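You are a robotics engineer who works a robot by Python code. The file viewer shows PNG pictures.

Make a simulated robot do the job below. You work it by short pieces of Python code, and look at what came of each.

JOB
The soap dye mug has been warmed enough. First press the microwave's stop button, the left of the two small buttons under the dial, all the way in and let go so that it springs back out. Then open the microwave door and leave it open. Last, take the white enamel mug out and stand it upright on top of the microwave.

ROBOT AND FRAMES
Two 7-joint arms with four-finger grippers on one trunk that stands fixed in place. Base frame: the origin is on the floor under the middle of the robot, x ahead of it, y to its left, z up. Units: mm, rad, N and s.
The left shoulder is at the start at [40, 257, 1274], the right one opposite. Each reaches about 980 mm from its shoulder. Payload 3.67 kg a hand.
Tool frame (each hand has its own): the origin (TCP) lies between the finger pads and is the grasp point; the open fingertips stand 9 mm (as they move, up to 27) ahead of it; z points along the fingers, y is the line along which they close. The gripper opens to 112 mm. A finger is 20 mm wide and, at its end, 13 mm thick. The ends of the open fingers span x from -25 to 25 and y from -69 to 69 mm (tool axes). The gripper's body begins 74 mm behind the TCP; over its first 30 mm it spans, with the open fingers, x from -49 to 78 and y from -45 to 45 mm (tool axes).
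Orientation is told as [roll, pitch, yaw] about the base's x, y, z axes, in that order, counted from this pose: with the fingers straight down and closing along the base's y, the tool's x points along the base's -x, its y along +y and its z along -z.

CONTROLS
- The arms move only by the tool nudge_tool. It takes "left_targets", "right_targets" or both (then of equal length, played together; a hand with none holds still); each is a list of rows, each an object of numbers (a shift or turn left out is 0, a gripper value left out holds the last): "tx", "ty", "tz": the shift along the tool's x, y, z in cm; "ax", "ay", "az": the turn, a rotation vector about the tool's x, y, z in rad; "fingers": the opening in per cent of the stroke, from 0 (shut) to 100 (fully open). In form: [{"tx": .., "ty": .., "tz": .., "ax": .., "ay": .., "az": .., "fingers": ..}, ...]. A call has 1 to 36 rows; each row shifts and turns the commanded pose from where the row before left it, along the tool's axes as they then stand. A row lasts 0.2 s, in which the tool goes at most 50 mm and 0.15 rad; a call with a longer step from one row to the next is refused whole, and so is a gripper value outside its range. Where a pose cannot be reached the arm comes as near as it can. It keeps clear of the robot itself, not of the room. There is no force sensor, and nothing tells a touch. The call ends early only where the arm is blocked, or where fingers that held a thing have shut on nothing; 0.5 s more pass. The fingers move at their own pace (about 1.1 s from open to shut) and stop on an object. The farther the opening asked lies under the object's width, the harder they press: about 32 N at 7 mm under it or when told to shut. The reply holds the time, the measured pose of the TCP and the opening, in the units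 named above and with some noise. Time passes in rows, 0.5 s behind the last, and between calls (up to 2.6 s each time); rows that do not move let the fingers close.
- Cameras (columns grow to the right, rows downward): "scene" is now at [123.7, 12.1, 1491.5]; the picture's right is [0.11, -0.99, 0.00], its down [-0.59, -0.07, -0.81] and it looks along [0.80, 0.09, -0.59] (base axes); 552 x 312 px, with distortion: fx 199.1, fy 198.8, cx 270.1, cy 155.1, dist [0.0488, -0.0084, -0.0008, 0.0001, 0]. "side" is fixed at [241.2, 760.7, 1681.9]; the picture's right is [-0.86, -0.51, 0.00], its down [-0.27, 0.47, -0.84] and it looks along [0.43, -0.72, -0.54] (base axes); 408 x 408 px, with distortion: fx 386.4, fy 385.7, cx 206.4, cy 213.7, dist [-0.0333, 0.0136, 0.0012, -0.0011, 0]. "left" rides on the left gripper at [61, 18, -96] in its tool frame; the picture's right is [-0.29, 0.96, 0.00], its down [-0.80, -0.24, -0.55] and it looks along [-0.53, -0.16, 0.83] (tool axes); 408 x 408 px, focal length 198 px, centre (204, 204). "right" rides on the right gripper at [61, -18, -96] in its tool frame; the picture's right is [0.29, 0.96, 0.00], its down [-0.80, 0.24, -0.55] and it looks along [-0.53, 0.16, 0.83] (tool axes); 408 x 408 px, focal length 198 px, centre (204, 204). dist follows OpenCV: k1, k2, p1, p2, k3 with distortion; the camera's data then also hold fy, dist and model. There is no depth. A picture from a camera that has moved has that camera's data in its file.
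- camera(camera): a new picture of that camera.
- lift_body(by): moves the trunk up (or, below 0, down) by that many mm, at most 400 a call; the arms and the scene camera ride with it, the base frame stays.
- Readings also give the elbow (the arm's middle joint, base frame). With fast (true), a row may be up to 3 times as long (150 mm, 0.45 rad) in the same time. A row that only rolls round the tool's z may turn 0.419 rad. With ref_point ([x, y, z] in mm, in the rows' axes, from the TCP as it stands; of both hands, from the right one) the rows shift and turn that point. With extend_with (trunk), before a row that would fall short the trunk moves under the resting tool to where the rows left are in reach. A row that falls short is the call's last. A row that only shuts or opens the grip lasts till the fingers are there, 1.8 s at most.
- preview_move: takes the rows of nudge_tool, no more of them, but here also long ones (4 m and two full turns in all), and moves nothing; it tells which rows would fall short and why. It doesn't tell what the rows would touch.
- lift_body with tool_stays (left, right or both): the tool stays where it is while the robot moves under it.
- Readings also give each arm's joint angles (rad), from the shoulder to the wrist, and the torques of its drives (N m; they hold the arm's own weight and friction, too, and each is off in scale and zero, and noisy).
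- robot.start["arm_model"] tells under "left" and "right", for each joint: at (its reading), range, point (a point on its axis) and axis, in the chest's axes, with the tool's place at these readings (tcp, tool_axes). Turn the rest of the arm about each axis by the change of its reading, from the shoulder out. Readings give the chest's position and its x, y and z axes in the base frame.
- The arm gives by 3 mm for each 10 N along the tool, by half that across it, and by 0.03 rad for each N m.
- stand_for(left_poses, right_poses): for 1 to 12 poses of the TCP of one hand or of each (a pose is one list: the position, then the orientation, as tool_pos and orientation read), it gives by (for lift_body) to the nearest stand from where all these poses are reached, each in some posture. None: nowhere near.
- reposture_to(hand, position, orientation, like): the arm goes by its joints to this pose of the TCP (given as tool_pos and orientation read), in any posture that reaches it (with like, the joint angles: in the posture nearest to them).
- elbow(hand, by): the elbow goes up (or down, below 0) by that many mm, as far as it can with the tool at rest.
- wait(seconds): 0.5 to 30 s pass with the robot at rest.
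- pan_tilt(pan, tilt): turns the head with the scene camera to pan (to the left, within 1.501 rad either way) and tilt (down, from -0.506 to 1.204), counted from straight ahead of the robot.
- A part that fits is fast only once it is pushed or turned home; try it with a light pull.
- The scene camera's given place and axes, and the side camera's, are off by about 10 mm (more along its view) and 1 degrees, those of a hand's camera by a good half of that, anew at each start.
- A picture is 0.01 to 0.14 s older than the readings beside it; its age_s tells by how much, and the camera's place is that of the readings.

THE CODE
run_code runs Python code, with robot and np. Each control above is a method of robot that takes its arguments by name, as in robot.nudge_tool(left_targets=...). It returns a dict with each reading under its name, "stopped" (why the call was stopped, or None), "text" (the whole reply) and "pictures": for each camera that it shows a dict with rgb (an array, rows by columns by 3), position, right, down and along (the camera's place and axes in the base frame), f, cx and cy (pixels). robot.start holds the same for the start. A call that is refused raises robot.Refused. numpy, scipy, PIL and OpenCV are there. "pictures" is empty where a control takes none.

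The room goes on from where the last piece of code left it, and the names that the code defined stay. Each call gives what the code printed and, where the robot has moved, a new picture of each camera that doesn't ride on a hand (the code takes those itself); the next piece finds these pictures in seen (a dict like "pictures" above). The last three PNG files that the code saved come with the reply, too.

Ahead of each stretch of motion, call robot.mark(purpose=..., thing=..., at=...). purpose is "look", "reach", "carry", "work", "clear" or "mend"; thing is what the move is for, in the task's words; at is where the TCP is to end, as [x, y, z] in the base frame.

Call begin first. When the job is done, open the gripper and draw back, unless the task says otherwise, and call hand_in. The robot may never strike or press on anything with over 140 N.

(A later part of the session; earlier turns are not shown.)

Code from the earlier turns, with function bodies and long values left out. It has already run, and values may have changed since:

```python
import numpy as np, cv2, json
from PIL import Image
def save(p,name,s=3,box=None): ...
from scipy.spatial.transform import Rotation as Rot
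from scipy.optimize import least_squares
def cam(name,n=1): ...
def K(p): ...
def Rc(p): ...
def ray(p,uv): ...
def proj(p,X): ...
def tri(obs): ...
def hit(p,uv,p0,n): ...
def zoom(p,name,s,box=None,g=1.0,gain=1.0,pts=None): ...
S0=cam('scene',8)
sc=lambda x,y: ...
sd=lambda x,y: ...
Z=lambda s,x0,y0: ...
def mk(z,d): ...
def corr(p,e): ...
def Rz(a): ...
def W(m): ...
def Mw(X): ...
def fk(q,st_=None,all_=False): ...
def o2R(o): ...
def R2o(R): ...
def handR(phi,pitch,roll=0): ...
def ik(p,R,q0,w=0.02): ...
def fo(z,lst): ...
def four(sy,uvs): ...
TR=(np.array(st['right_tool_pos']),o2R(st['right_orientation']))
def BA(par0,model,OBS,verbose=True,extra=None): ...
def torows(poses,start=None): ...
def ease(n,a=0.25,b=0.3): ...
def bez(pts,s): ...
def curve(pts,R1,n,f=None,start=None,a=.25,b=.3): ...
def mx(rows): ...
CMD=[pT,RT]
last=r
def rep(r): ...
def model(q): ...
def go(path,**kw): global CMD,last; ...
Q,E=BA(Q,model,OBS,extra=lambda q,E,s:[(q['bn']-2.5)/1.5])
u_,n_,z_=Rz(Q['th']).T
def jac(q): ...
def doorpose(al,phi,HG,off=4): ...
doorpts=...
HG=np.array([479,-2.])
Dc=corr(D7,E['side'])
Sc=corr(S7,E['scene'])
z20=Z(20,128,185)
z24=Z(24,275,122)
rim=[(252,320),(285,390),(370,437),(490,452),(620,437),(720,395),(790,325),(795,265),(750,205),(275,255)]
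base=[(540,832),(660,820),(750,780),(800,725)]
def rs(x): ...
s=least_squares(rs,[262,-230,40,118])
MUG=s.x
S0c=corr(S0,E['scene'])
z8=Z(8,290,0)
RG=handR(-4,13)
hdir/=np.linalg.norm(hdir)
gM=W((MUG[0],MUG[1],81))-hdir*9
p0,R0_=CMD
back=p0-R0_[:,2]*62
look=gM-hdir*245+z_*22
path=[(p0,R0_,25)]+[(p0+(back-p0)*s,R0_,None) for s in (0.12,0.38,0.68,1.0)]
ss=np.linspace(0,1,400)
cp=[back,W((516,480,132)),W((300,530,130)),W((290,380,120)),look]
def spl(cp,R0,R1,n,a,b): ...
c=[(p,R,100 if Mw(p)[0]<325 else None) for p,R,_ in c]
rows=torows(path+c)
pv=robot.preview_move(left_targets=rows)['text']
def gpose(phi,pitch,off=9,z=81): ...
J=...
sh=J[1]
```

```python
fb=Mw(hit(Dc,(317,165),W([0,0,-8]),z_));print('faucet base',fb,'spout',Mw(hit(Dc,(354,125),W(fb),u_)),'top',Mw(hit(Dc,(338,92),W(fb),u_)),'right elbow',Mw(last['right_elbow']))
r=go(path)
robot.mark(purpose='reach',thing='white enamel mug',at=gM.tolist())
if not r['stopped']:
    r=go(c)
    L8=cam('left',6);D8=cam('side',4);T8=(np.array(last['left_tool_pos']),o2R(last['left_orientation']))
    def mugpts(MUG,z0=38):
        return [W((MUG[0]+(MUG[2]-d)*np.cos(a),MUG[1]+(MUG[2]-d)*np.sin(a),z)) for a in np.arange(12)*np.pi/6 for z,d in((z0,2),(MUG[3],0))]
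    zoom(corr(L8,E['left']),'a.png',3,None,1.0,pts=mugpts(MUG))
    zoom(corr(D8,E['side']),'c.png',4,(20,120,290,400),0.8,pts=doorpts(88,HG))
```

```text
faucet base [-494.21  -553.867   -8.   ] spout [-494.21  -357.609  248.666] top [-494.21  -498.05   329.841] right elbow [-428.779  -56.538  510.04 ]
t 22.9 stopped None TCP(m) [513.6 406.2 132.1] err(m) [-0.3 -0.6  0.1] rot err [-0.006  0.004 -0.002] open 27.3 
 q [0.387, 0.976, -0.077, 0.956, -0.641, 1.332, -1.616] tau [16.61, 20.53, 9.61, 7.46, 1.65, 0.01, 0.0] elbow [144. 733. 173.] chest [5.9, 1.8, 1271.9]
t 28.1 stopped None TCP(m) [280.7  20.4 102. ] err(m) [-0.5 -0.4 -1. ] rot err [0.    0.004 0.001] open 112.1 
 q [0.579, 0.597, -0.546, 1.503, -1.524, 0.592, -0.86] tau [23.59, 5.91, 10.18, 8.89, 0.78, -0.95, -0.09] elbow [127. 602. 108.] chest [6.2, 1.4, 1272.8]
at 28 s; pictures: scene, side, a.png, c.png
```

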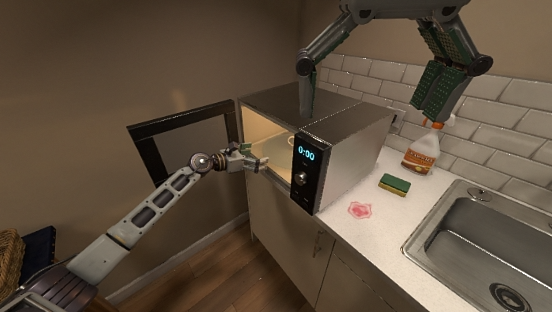

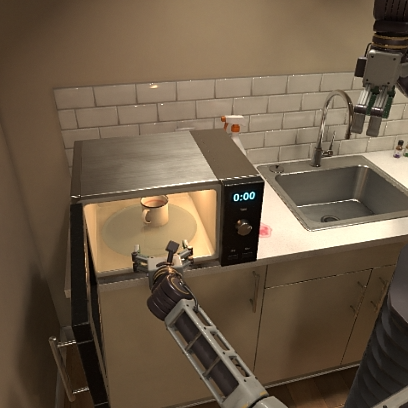

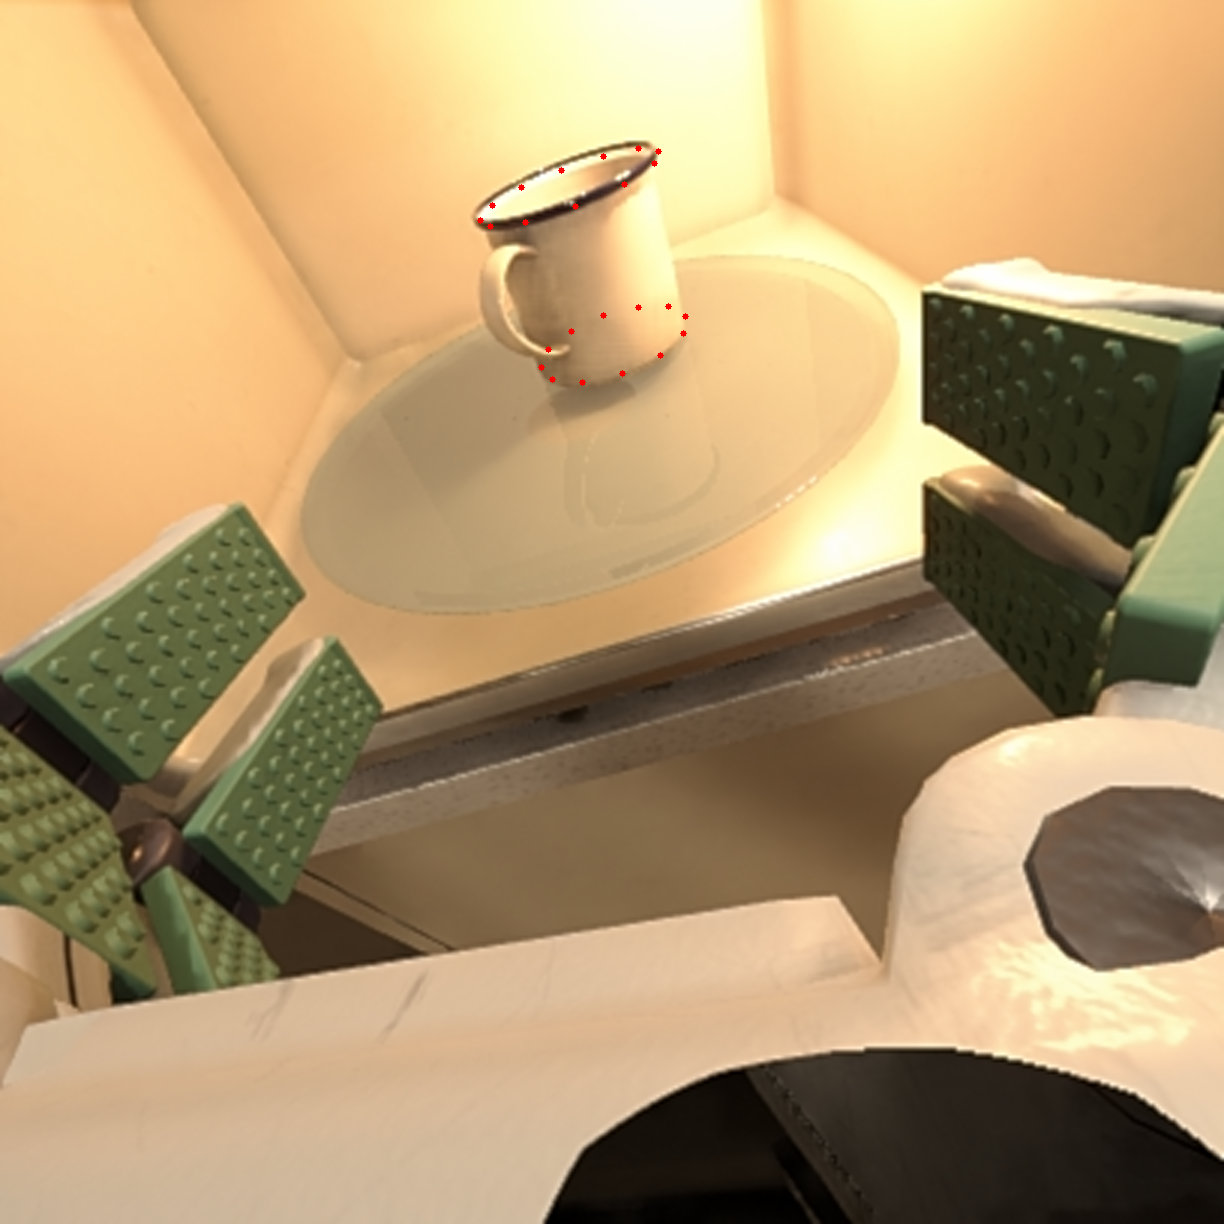

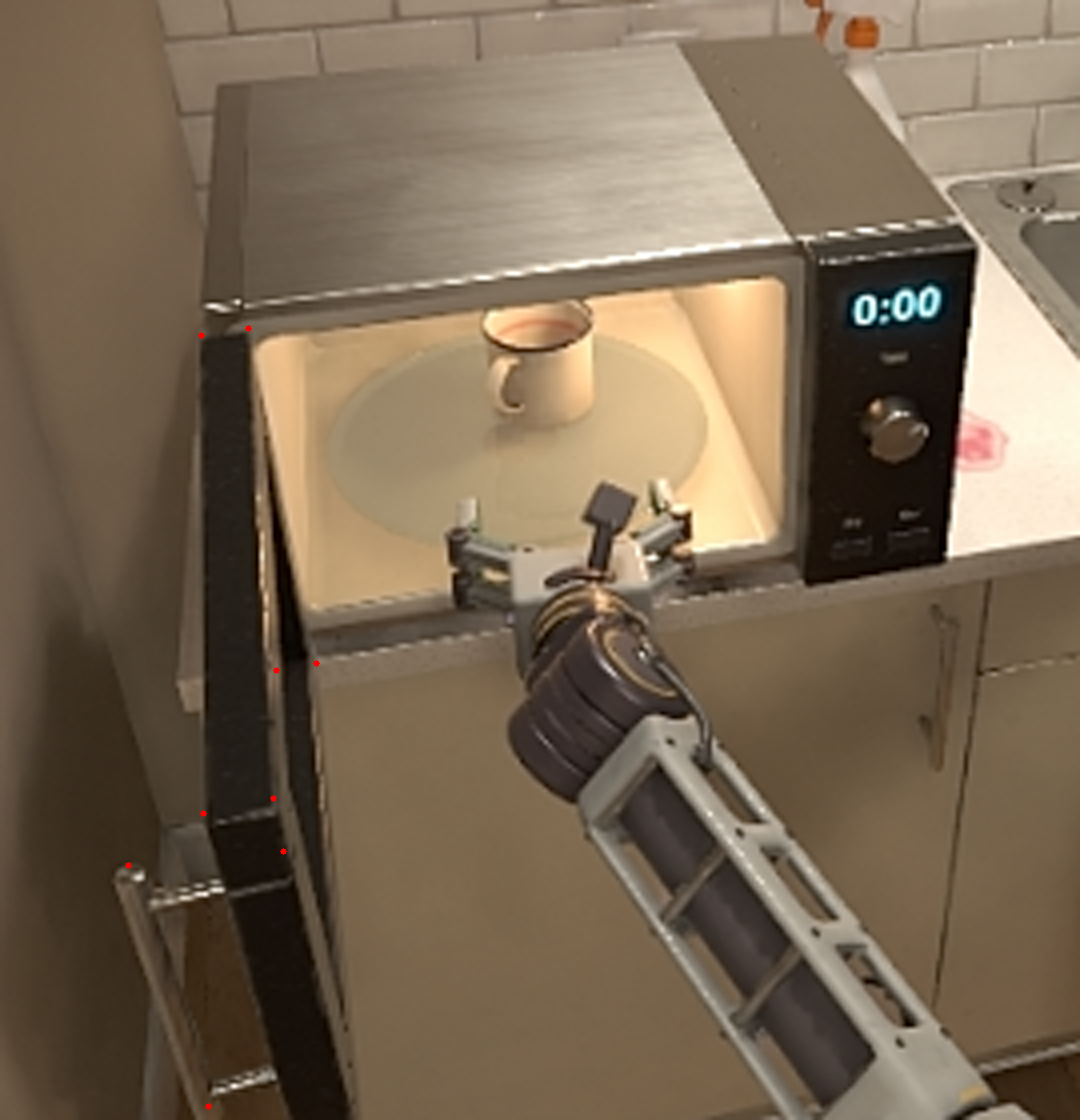

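```python
r=robot.lift_body(by=-180,tool_stays='left');last=r;rep(r);print(r['text'])
L9=cam('left',6);T9=(np.array(last['left_tool_pos']),o2R(last['left_orientation']))
zoom(L9,'a.png',10,(140,30,250,145),1.3)
for phi in (-4,-6,-8):
    p,R,h=gpose(phi,13);print(phi,robot.preview_move(left_targets=torows(curve([p-h*110,p],R,14)))['text'])
```

```text
t 31.2 stopped None TCP(m) [281.3  21.5 104.5] err(m) [0.2 0.7 1.5] rot err [-0.002  0.003 -0.   ] open 112.1 
 q [0.834, 0.67, -0.546, 1.63, -1.684, 0.756, -0.442] tau [24.0, 5.28, 11.06, 7.09, 0.54, -1.52, -0.08] elbow [174. 587.  -3.] chest [3.9, 0.6, 1095.9]
clock: 31.2
left_tool_pos: [747.6, 141.8, 1034.5]
left_orientation: [0.002, 1.347, 2.291]
left_opening: 112.1
left_joint angles: [0.834, 0.67, -0.546, 1.63, -1.684, 0.756, -0.442]
left_joint torques: [24.0, 5.28, 11.06, 7.09, 0.54, -1.52, -0.08]
left_elbow: [270.5, 463.7, 927.1]
right_tool_pos: [345.9, -65.4, 1230.0]
right_orientation: [0.001, 0.005, 0.002]
right_opening: 112.1
right_joint angles: [2.101, 0.56, -1.194, 1.855, -0.892, 2.011, -1.6]
right_joint torques: [14.25, -0.08, 8.25, -6.19, 0.04, -0.14, 0.04]
right_elbow: [306.7, -415.9, 1264.5]
trunk travel left (down, up): [-215.0, 299.0]
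chest position: [3.9, 0.6, 1095.9]
chest axes: [[1.0, 0.0, -0.0046], [0.0, 1.0, -0.0006], [0.0046, 0.0006, 1.0]]
head pan, tilt: [0.11, 0.632]
-4 every row is in reach
-6 every row is in reach
-8 every row is in reach
at 31 s; pictures: scene, side, a.png
```

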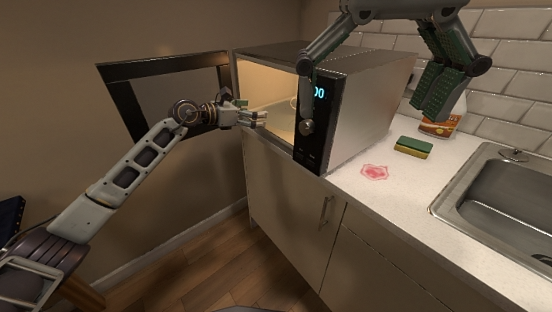

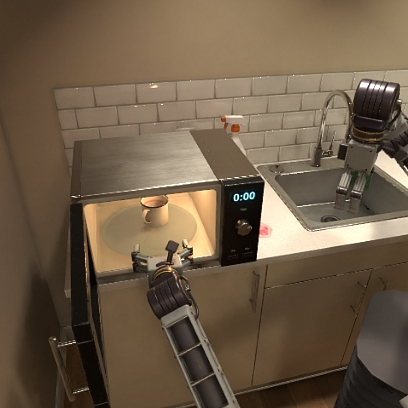

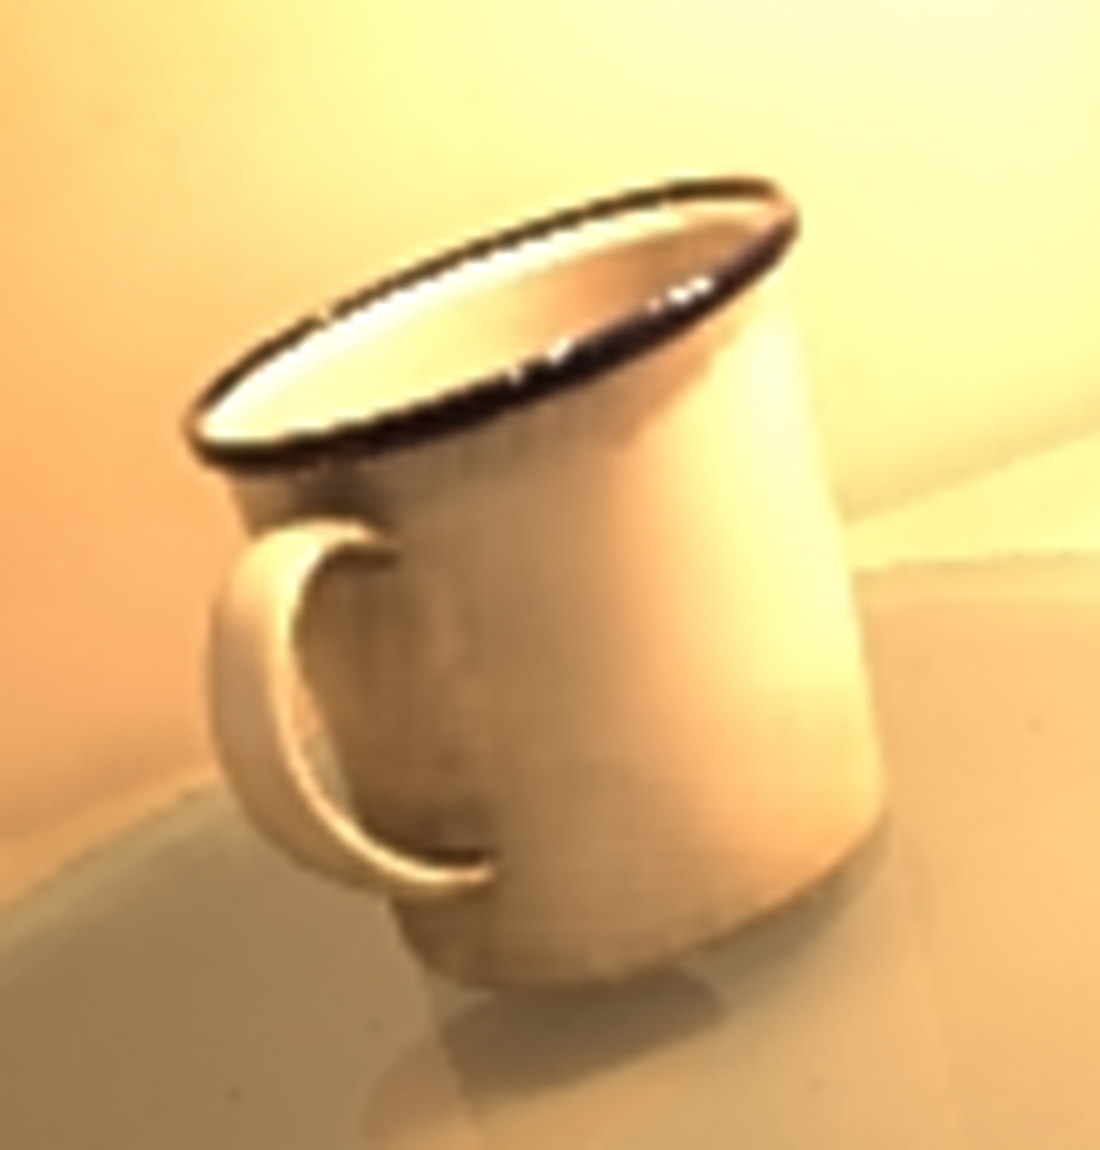

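```python
L9c=corr(L9,E['left']);z10=Z(10,140,30)
RIM=[(Dc,[z20(*uv) for uv in rim]),(L9c,[z10(*uv) for uv in [(192,430),(250,457),(350,443),(470,408),(600,352),(720,290),(790,218),(740,185),(650,195),(520,235),(400,285),(260,358)]])]
BASE=[(Dc,[z20(*uv) for uv in base]),(L9c,[z10(*uv) for uv in [(430,968),(520,990),(620,978),(720,940),(810,885),(875,830)]])]
def circ_res(p,uvs,c,r,z):
    a=np.linspace(0,2*np.pi,181);pp=proj(p,W(np.c_[c[0]+r*np.cos(a),c[1]+r*np.sin(a),np.full_like(a,z)]))
    out=[]
    for uv in uvs:
        d=pp[1:]-pp[:-1];t=np.clip(((uv-pp[:-1])*d).sum(1)/(d*d).sum(1),0,1);e=uv-(pp[:-1]+d*t[:,None]);i=np.argmin((e*e).sum(1))
        out.append(np.linalg.norm(e[i])*np.sign(d[i,0]*e[i,1]-d[i,1]*e[i,0]))
    return out
def fitmug(RIM,BASE,x0):
    def rs(x):
        r=[]
        for p,u in RIM: r+=circ_res(p,np.array(u),x[:2],x[2],x[3])
        for p,u in BASE: r+=circ_res(p,np.array(u),x[:2],x[4],x[5])
        return r
    s=least_squares(rs,x0);print('mug',s.x,'rms',np.sqrt(np.mean(s.fun**2)));return s.x
MUG=fitmug(RIM,BASE,np.r_[MUG[:4],40,38])
gM,RG,hdir=gpose(-6,13)
pre=gM-hdir*80+z_*6
path=curve([pre-hdir*70+z_*4,pre],RG,9);print(mx(torows(path)))
r=go(path)
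L10=cam('left',6);S10=cam('scene',4);T10=(np.array(last['left_tool_pos']),o2R(last['left_orientation']))
zoom(corr(L10,E['left']),'a.png',3,None,1.1,pts=mugpts(MUG,MUG[5]))
zoom(L10,'b.png',6,(110,20,290,210),1.3)
zoom(S10,'c.png',8,(190,40,330,180),0.8)
```

```text
mug [ 265.425 -230.311   44.082  112.92    41.215   37.207] rms 0.473462374422892
(np.float64(27.03641071142878), np.float64(0.005324733311169223))
t 33.4 stopped None TCP(m) [ 275.3 -142.3   87. ] err(m) [ 0.6 -0.5  0. ] rot err [-0.001 -0.001 -0.003] open 112.1 
 q [1.101, 0.264, -0.67, 1.052, -1.67, 0.719, -0.693] tau [30.92, 0.28, 8.74, 9.3, 0.72, -1.25, -0.01] elbow [143. 428.  34.] chest [5.3, 0.9, 1096.0]
at 33 s; pictures: scene, side, a.png, b.png, c.png
```

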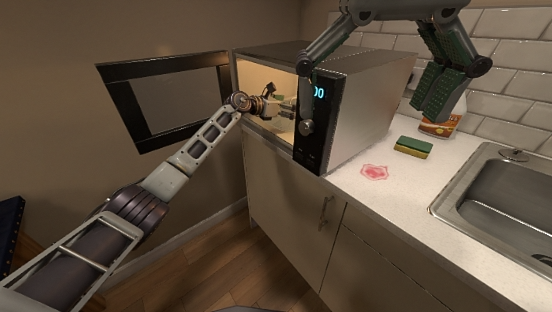

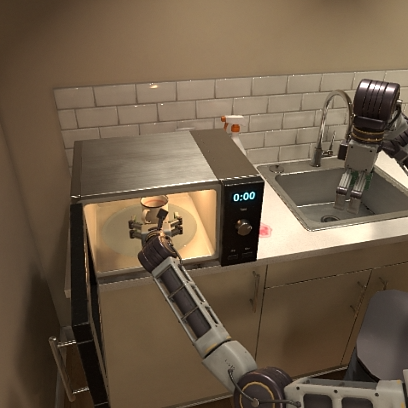

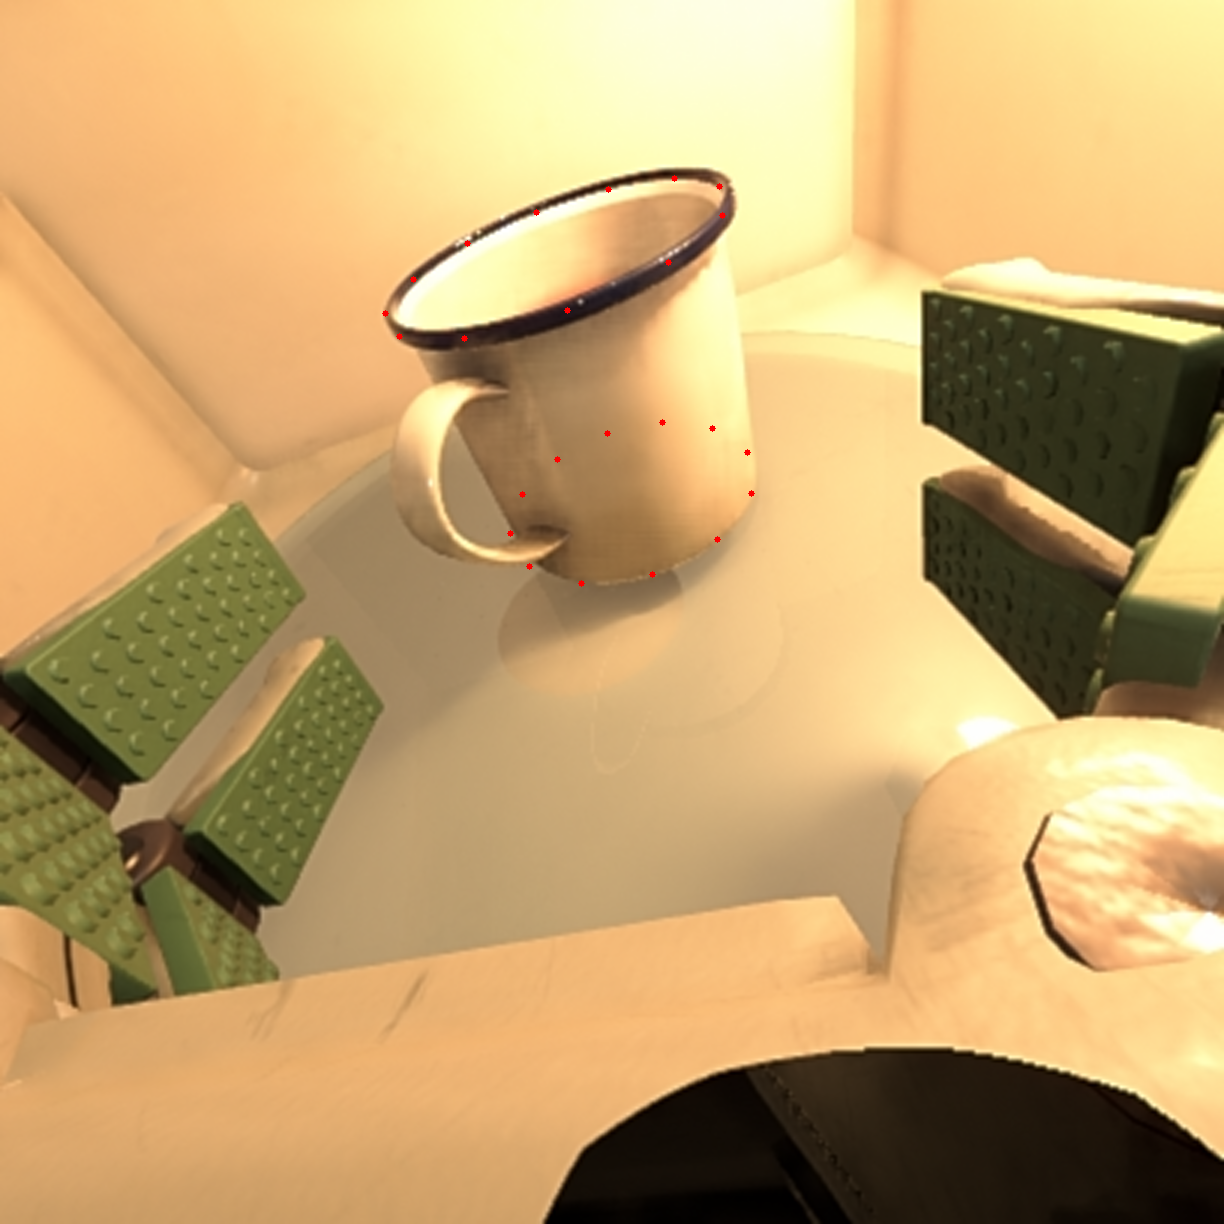

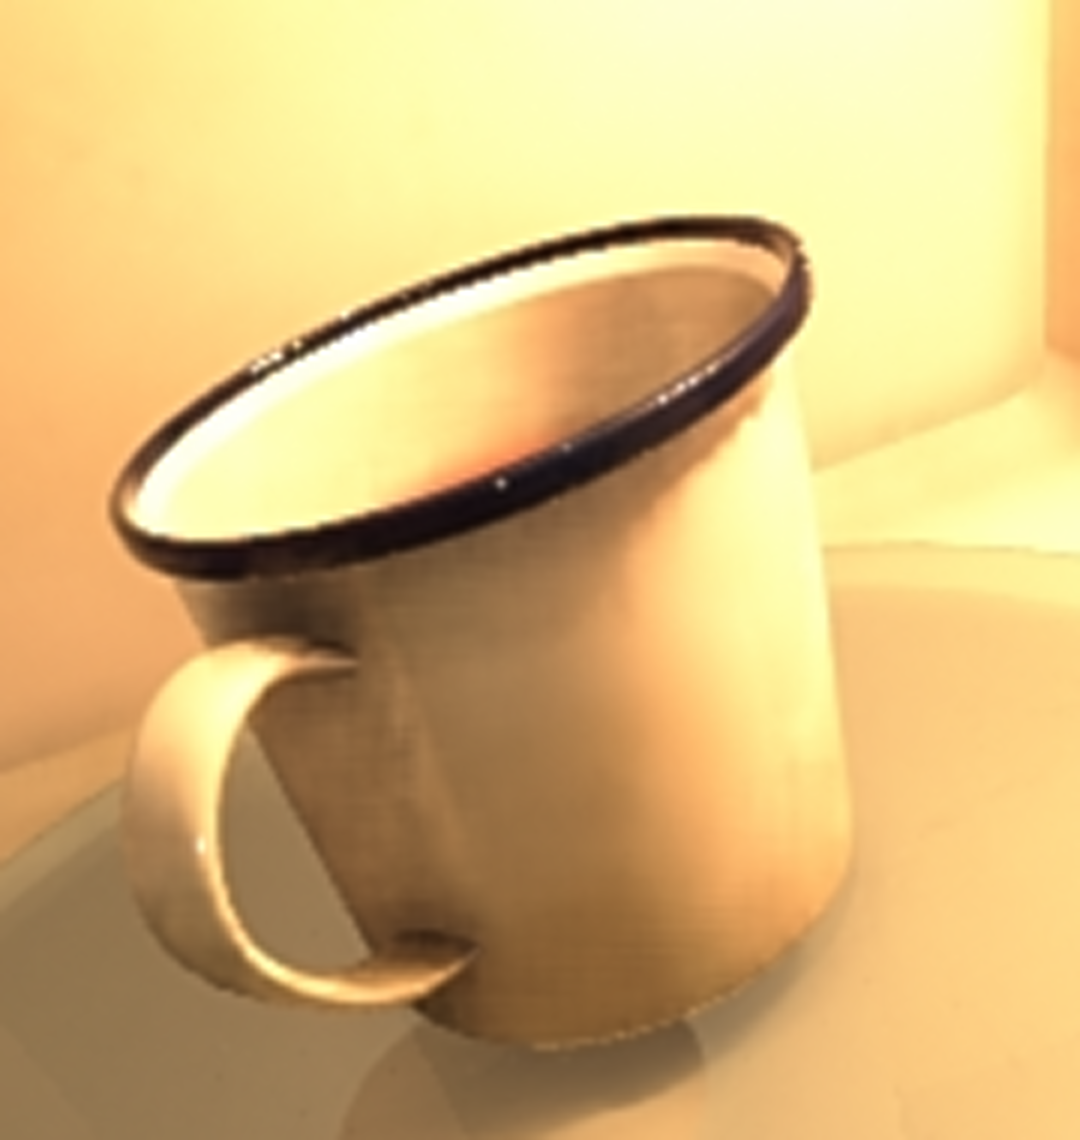

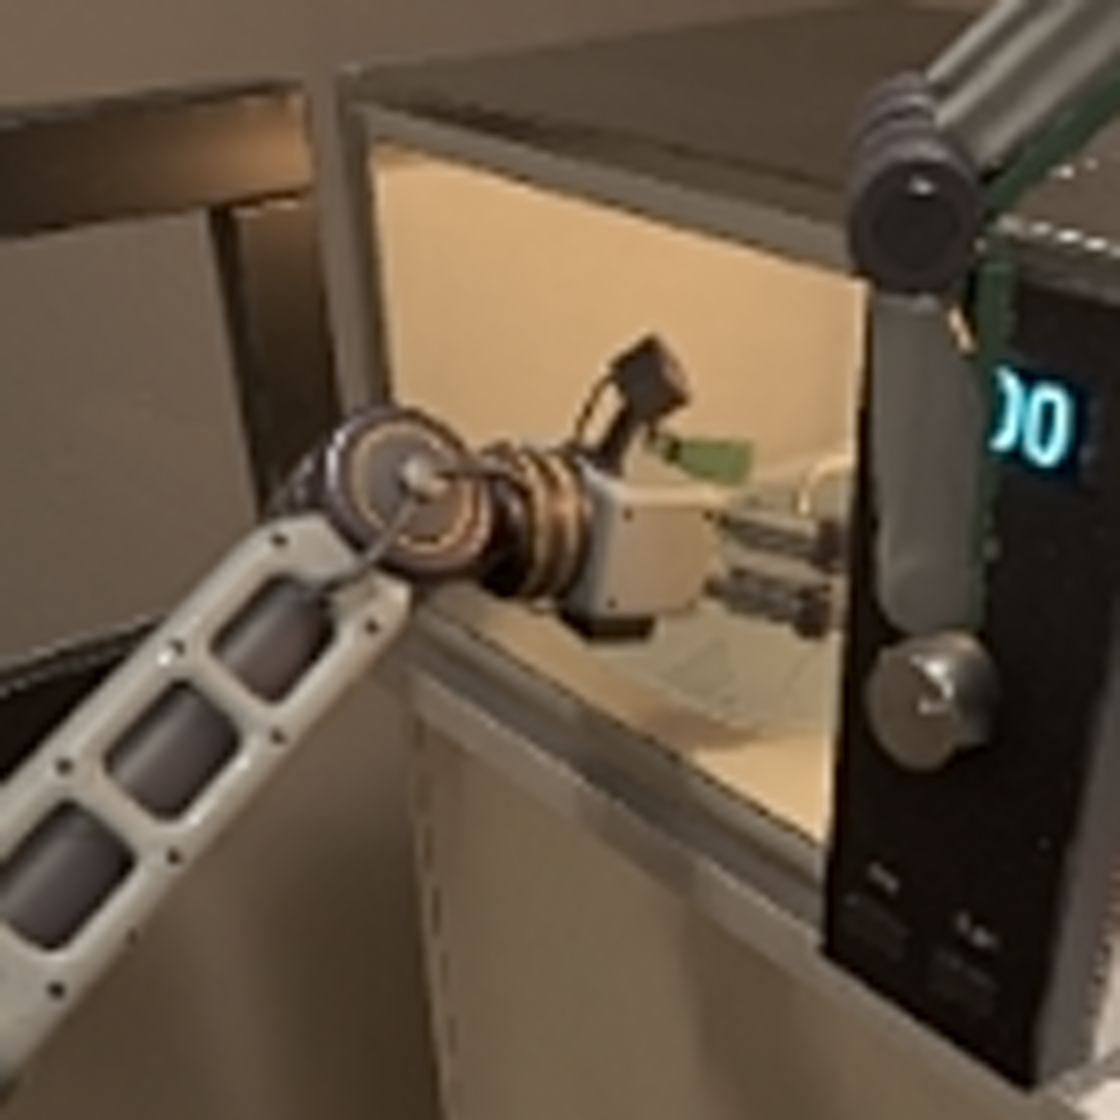

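```python
L10c=corr(L10,E['left']);z6=Z(6,110,20)
RIM.append((L10c,[z6(*uv) for uv in [(120,510),(160,555),(260,558),(380,532),(500,492),(620,440),(730,380),(795,300),(770,232),(690,223),(600,237),(480,270),(380,307),(220,392),(150,455)]]))
BASE.append((L10c,[z6(*uv) for uv in [(440,1022),(540,1048),(640,1033),(740,988),(810,928),(848,865)]]))
fitmug(RIM[1:],BASE[1:],MUG)
MUG=fitmug(RIM,BASE,MUG)
for a,b,c_ in [((397,552),(355,665),(432,512)),((495,868),(478,955),(462,728))]:
    X,e=tri([(L9c,z10(*a)),(L10c,z6(*b)),(Dc,z20(*c_))]);m=Mw(X);d=m[:2]-MUG[:2];print('root right edge',m,e,np.linalg.norm(d),np.degrees(np.arctan2(d[0],d[1])))
for ang in (30,33,36):
    a=np.radians(ang);hn=u_*np.cos(a)-n_*np.sin(a)
    print(ang,[ (np.linalg.norm(Mw(hit(p,uv,W((MUG[0],MUG[1],0)),hn))[:2]-MUG[:2]).round(1),Mw(hit(p,uv,W((MUG[0],MUG[1],0)),hn))[2].round(1)) for p,uv in [(L10c,z6(172,870)),(L10c,z6(200,940)),(L9c,z10(258,750)),(L9c,z10(300,830))]])
gM,RG,hdir=gpose(-7,13,8,79.5)
path=curve([gM],RG,7,b=0.5);pv=robot.preview_move(left_targets=torows(path))['text'];print(pv)
if pv.startswith('every row'):
    robot.mark(purpose='reach',thing='white enamel mug',at=gM.tolist())
    r=go(path)
    L11=cam('left',4);T11=(np.array(last['left_tool_pos']),o2R(last['left_orientation']))
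    zoom(corr(L11,E['left']),'a.png',3,None,1.1,pts=mugpts(MUG,MUG[5]))
    zoom(cam('scene',4),'c.png',8,(190,40,330,180),0.8)
```

```text
mug [ 264.155 -229.914   44.87   113.375   41.406   37.013] rms 0.7250944816565011
mug [ 264.17  -229.302   44.6    113.506   41.191   37.369] rms 0.6628522974232678
root right edge [ 284.767 -195.434   98.25 ] [1.4, 0.7, 0.8] 39.63921336695712 31.305397984120916
root right edge [ 284.51  -190.563   58.718] [2.8, 1.3, 2.8] 43.753422285992634 27.70203841849898
30 [(np.float64(77.9), np.float64(99.7)), (np.float64(79.7), np.float64(92.5)), (np.float64(86.3), np.float64(93.6)), (np.float64(84.6), np.float64(83.1))]
33 [(np.float64(74.8), np.float64(97.1)), (np.float64(76.6), np.float64(89.5)), (np.float64(81.0), np.float64(91.7)), (np.float64(79.4), np.float64(80.8))]
36 [(np.float64(72.2), np.float64(94.7)), (np.float64(73.9), np.float64(86.8)), (np.float64(76.5), np.float64(89.9)), (np.float64(75.0), np.float64(78.8))]
every row is in reach
t 35.8 stopped None TCP(m) [ 264.7 -220.6   77.2] err(m) [-0.5  0.8 -2.3] rot err [0.001 0.002 0.001] open 112.1 
 q [1.283, -0.003, -0.621, 0.552, -1.55, 0.7, -1.012] tau [33.9, -1.3, 5.09, 10.07, 0.98, -0.82, -0.12] elbow [ 94. 344.  92.] chest [5.6, 0.7, 1096.0]
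at 36 s; pictures: scene, side, a.png, c.png
```

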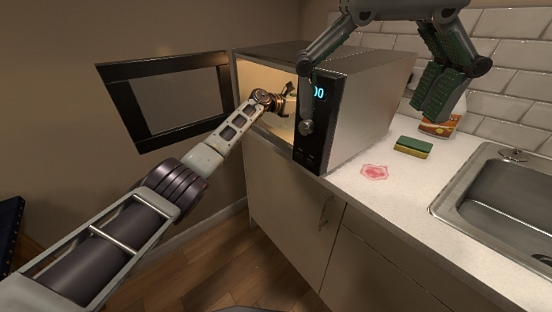

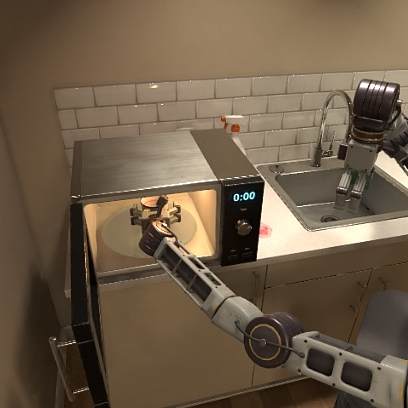

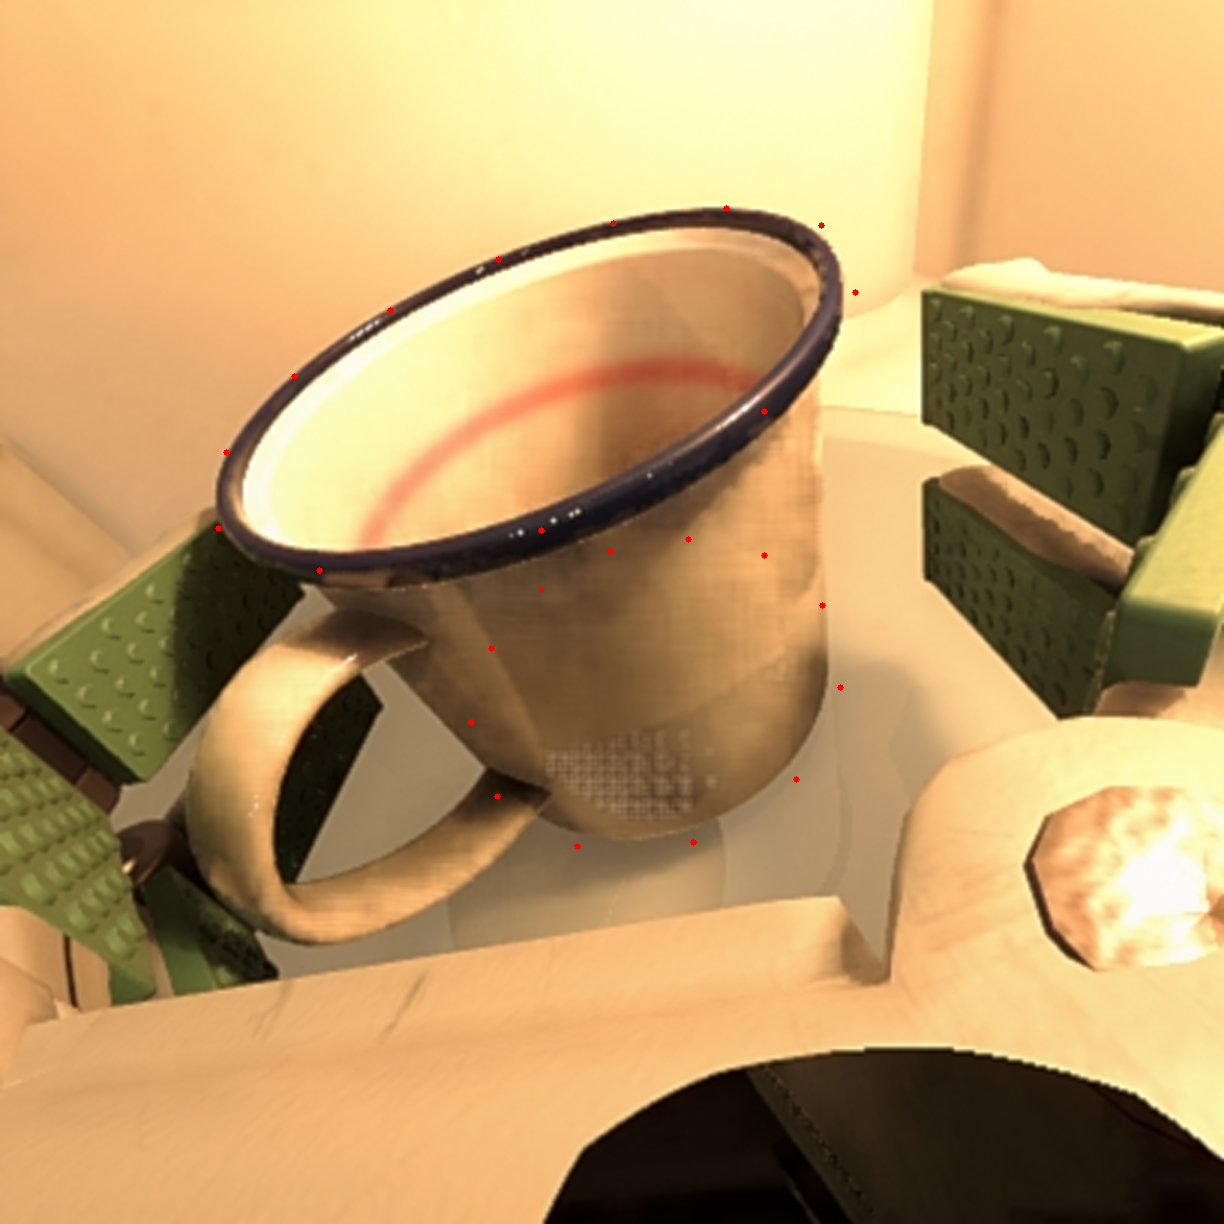

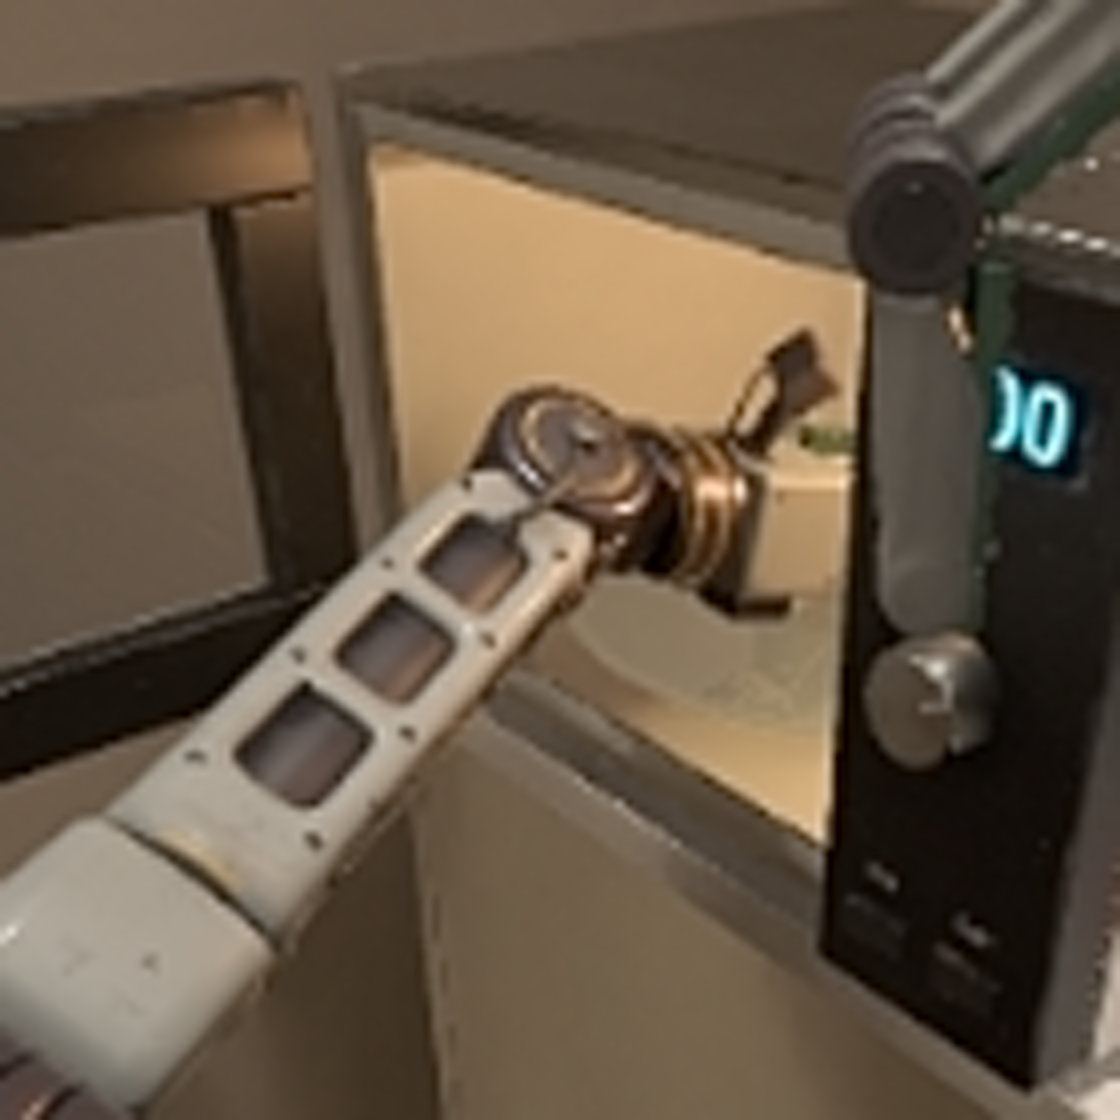

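```python
r=go([(gM,RG,60)])
L12=cam('left',4);T12=(np.array(last['left_tool_pos']),o2R(last['left_orientation']))
zoom(corr(L12,E['left']),'a.png',3,None,1.1,pts=mugpts(MUG,MUG[5]))
zoom(cam('side',4),'c.png',10,(110,170,210,270),1.0)
```

```text
t 36.6 stopped None TCP(m) [ 264.1 -221.1   78.4] err(m) [-1.   0.2 -1.1] rot err [-0.003  0.    -0.   ] open 83.2 
 q [1.286, -0.005, -0.621, 0.548, -1.55, 0.703, -1.012] tau [32.62, -0.62, 4.88, 10.94, 0.89, -0.99, -0.07] elbow [ 93. 340.  93.] chest [5.6, 0.5, 1096.0]
at 37 s; pictures: scene, side, a.png, c.png
```

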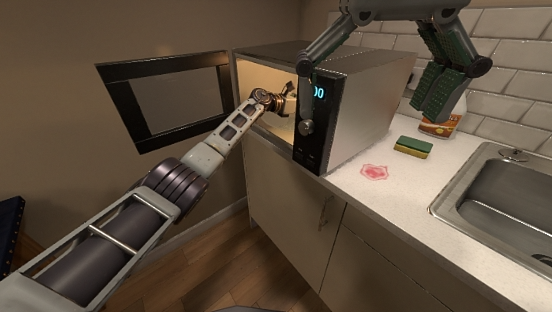

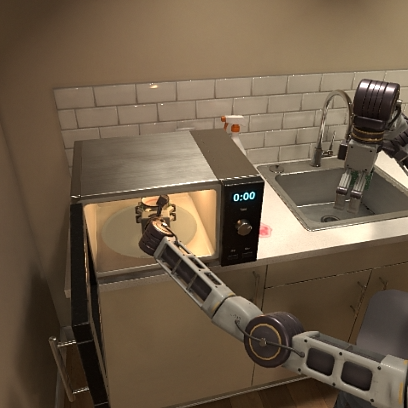

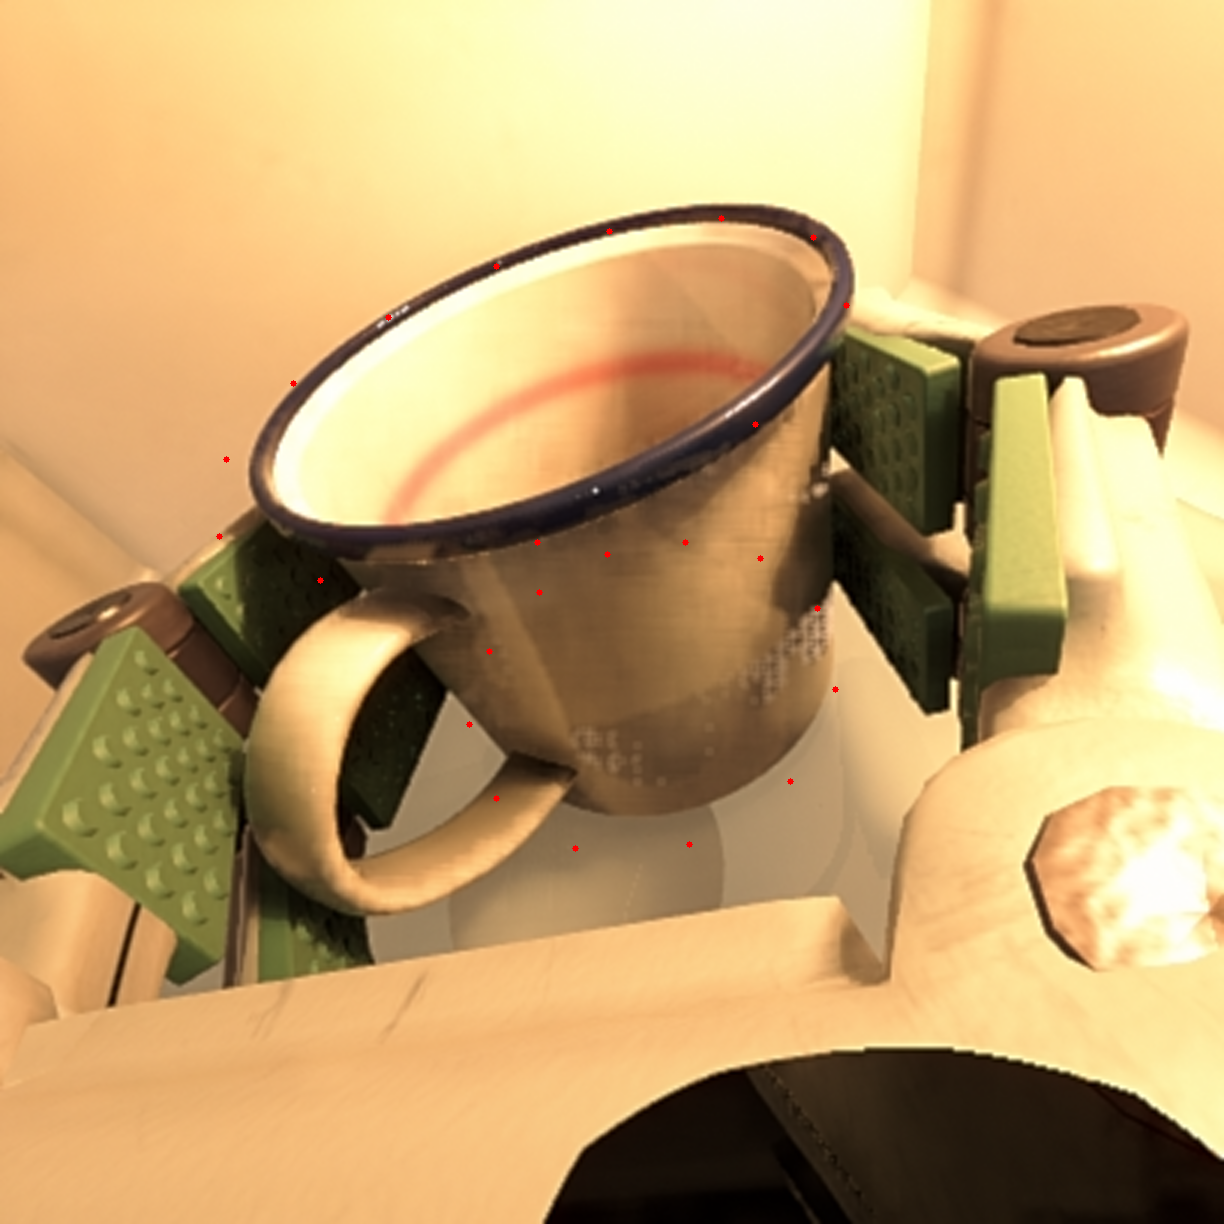

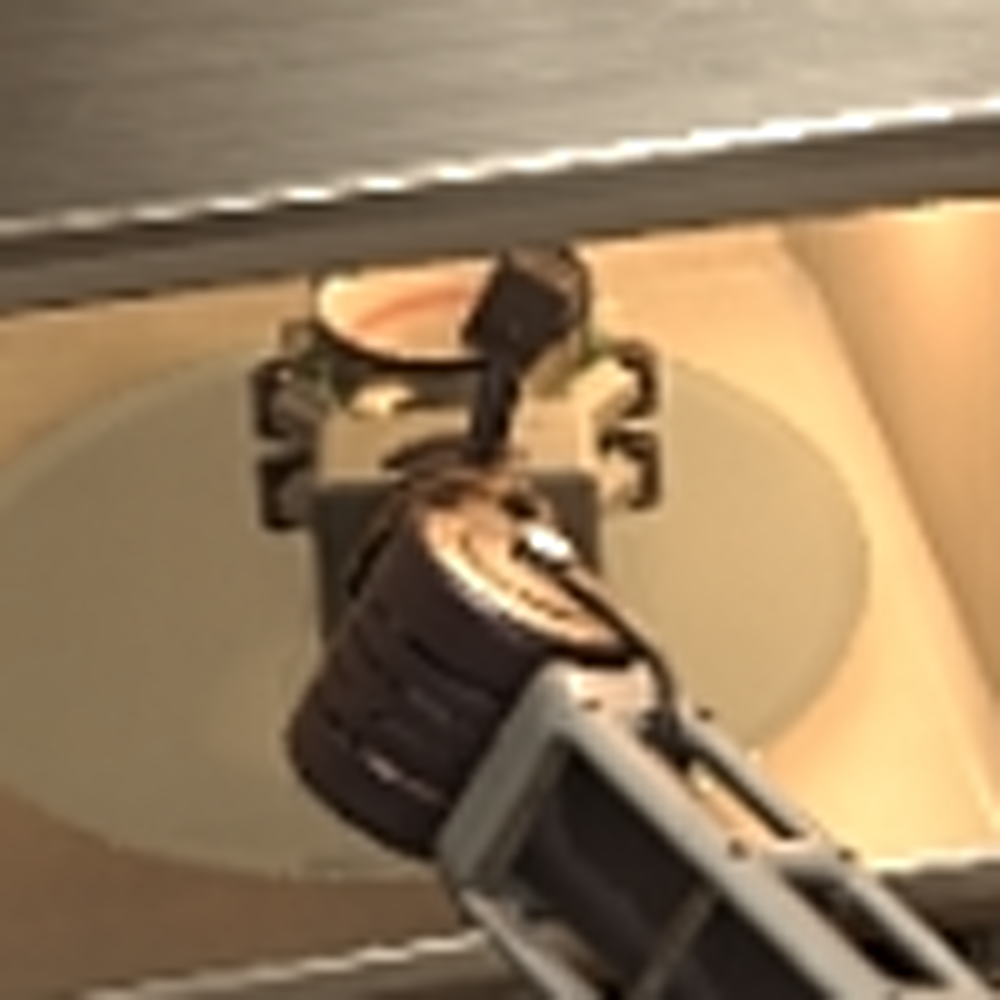

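```python
ZTOP=Q['H']+Q['dz']
place=W((250,-125,ZTOP+(79.5-MUG[5])))
robot.mark(purpose='carry',thing='white enamel mug',at=place.tolist())
p1=gM+z_*18-hdir*45
r=go(curve([gM+z_*17,p1],RG,6,a=0.4,b=0.2))
L13=cam('left',4)
Image.fromarray(np.hstack([zoom(L12,None,2),zoom(L13,None,2)])).save('a.png')
zoom(cam('scene',4),'c.png',8,(190,40,330,180),0.8)
```

```text
t 39.0 stopped None TCP(m) [ 270.3 -178.2   97. ] err(m) [-0.3 -1.5 -0.5] rot err [-0.001 -0.001 -0.   ] open 83.2 
 q [1.189, 0.166, -0.679, 0.874, -1.62, 0.721, -0.787] tau [32.56, -0.11, 7.85, 10.33, 0.83, -1.47, -0.03] elbow [125. 394.  59.] chest [5.7, 0.6, 1096.0]
at 39 s; pictures: scene, side, a.png, c.png
```

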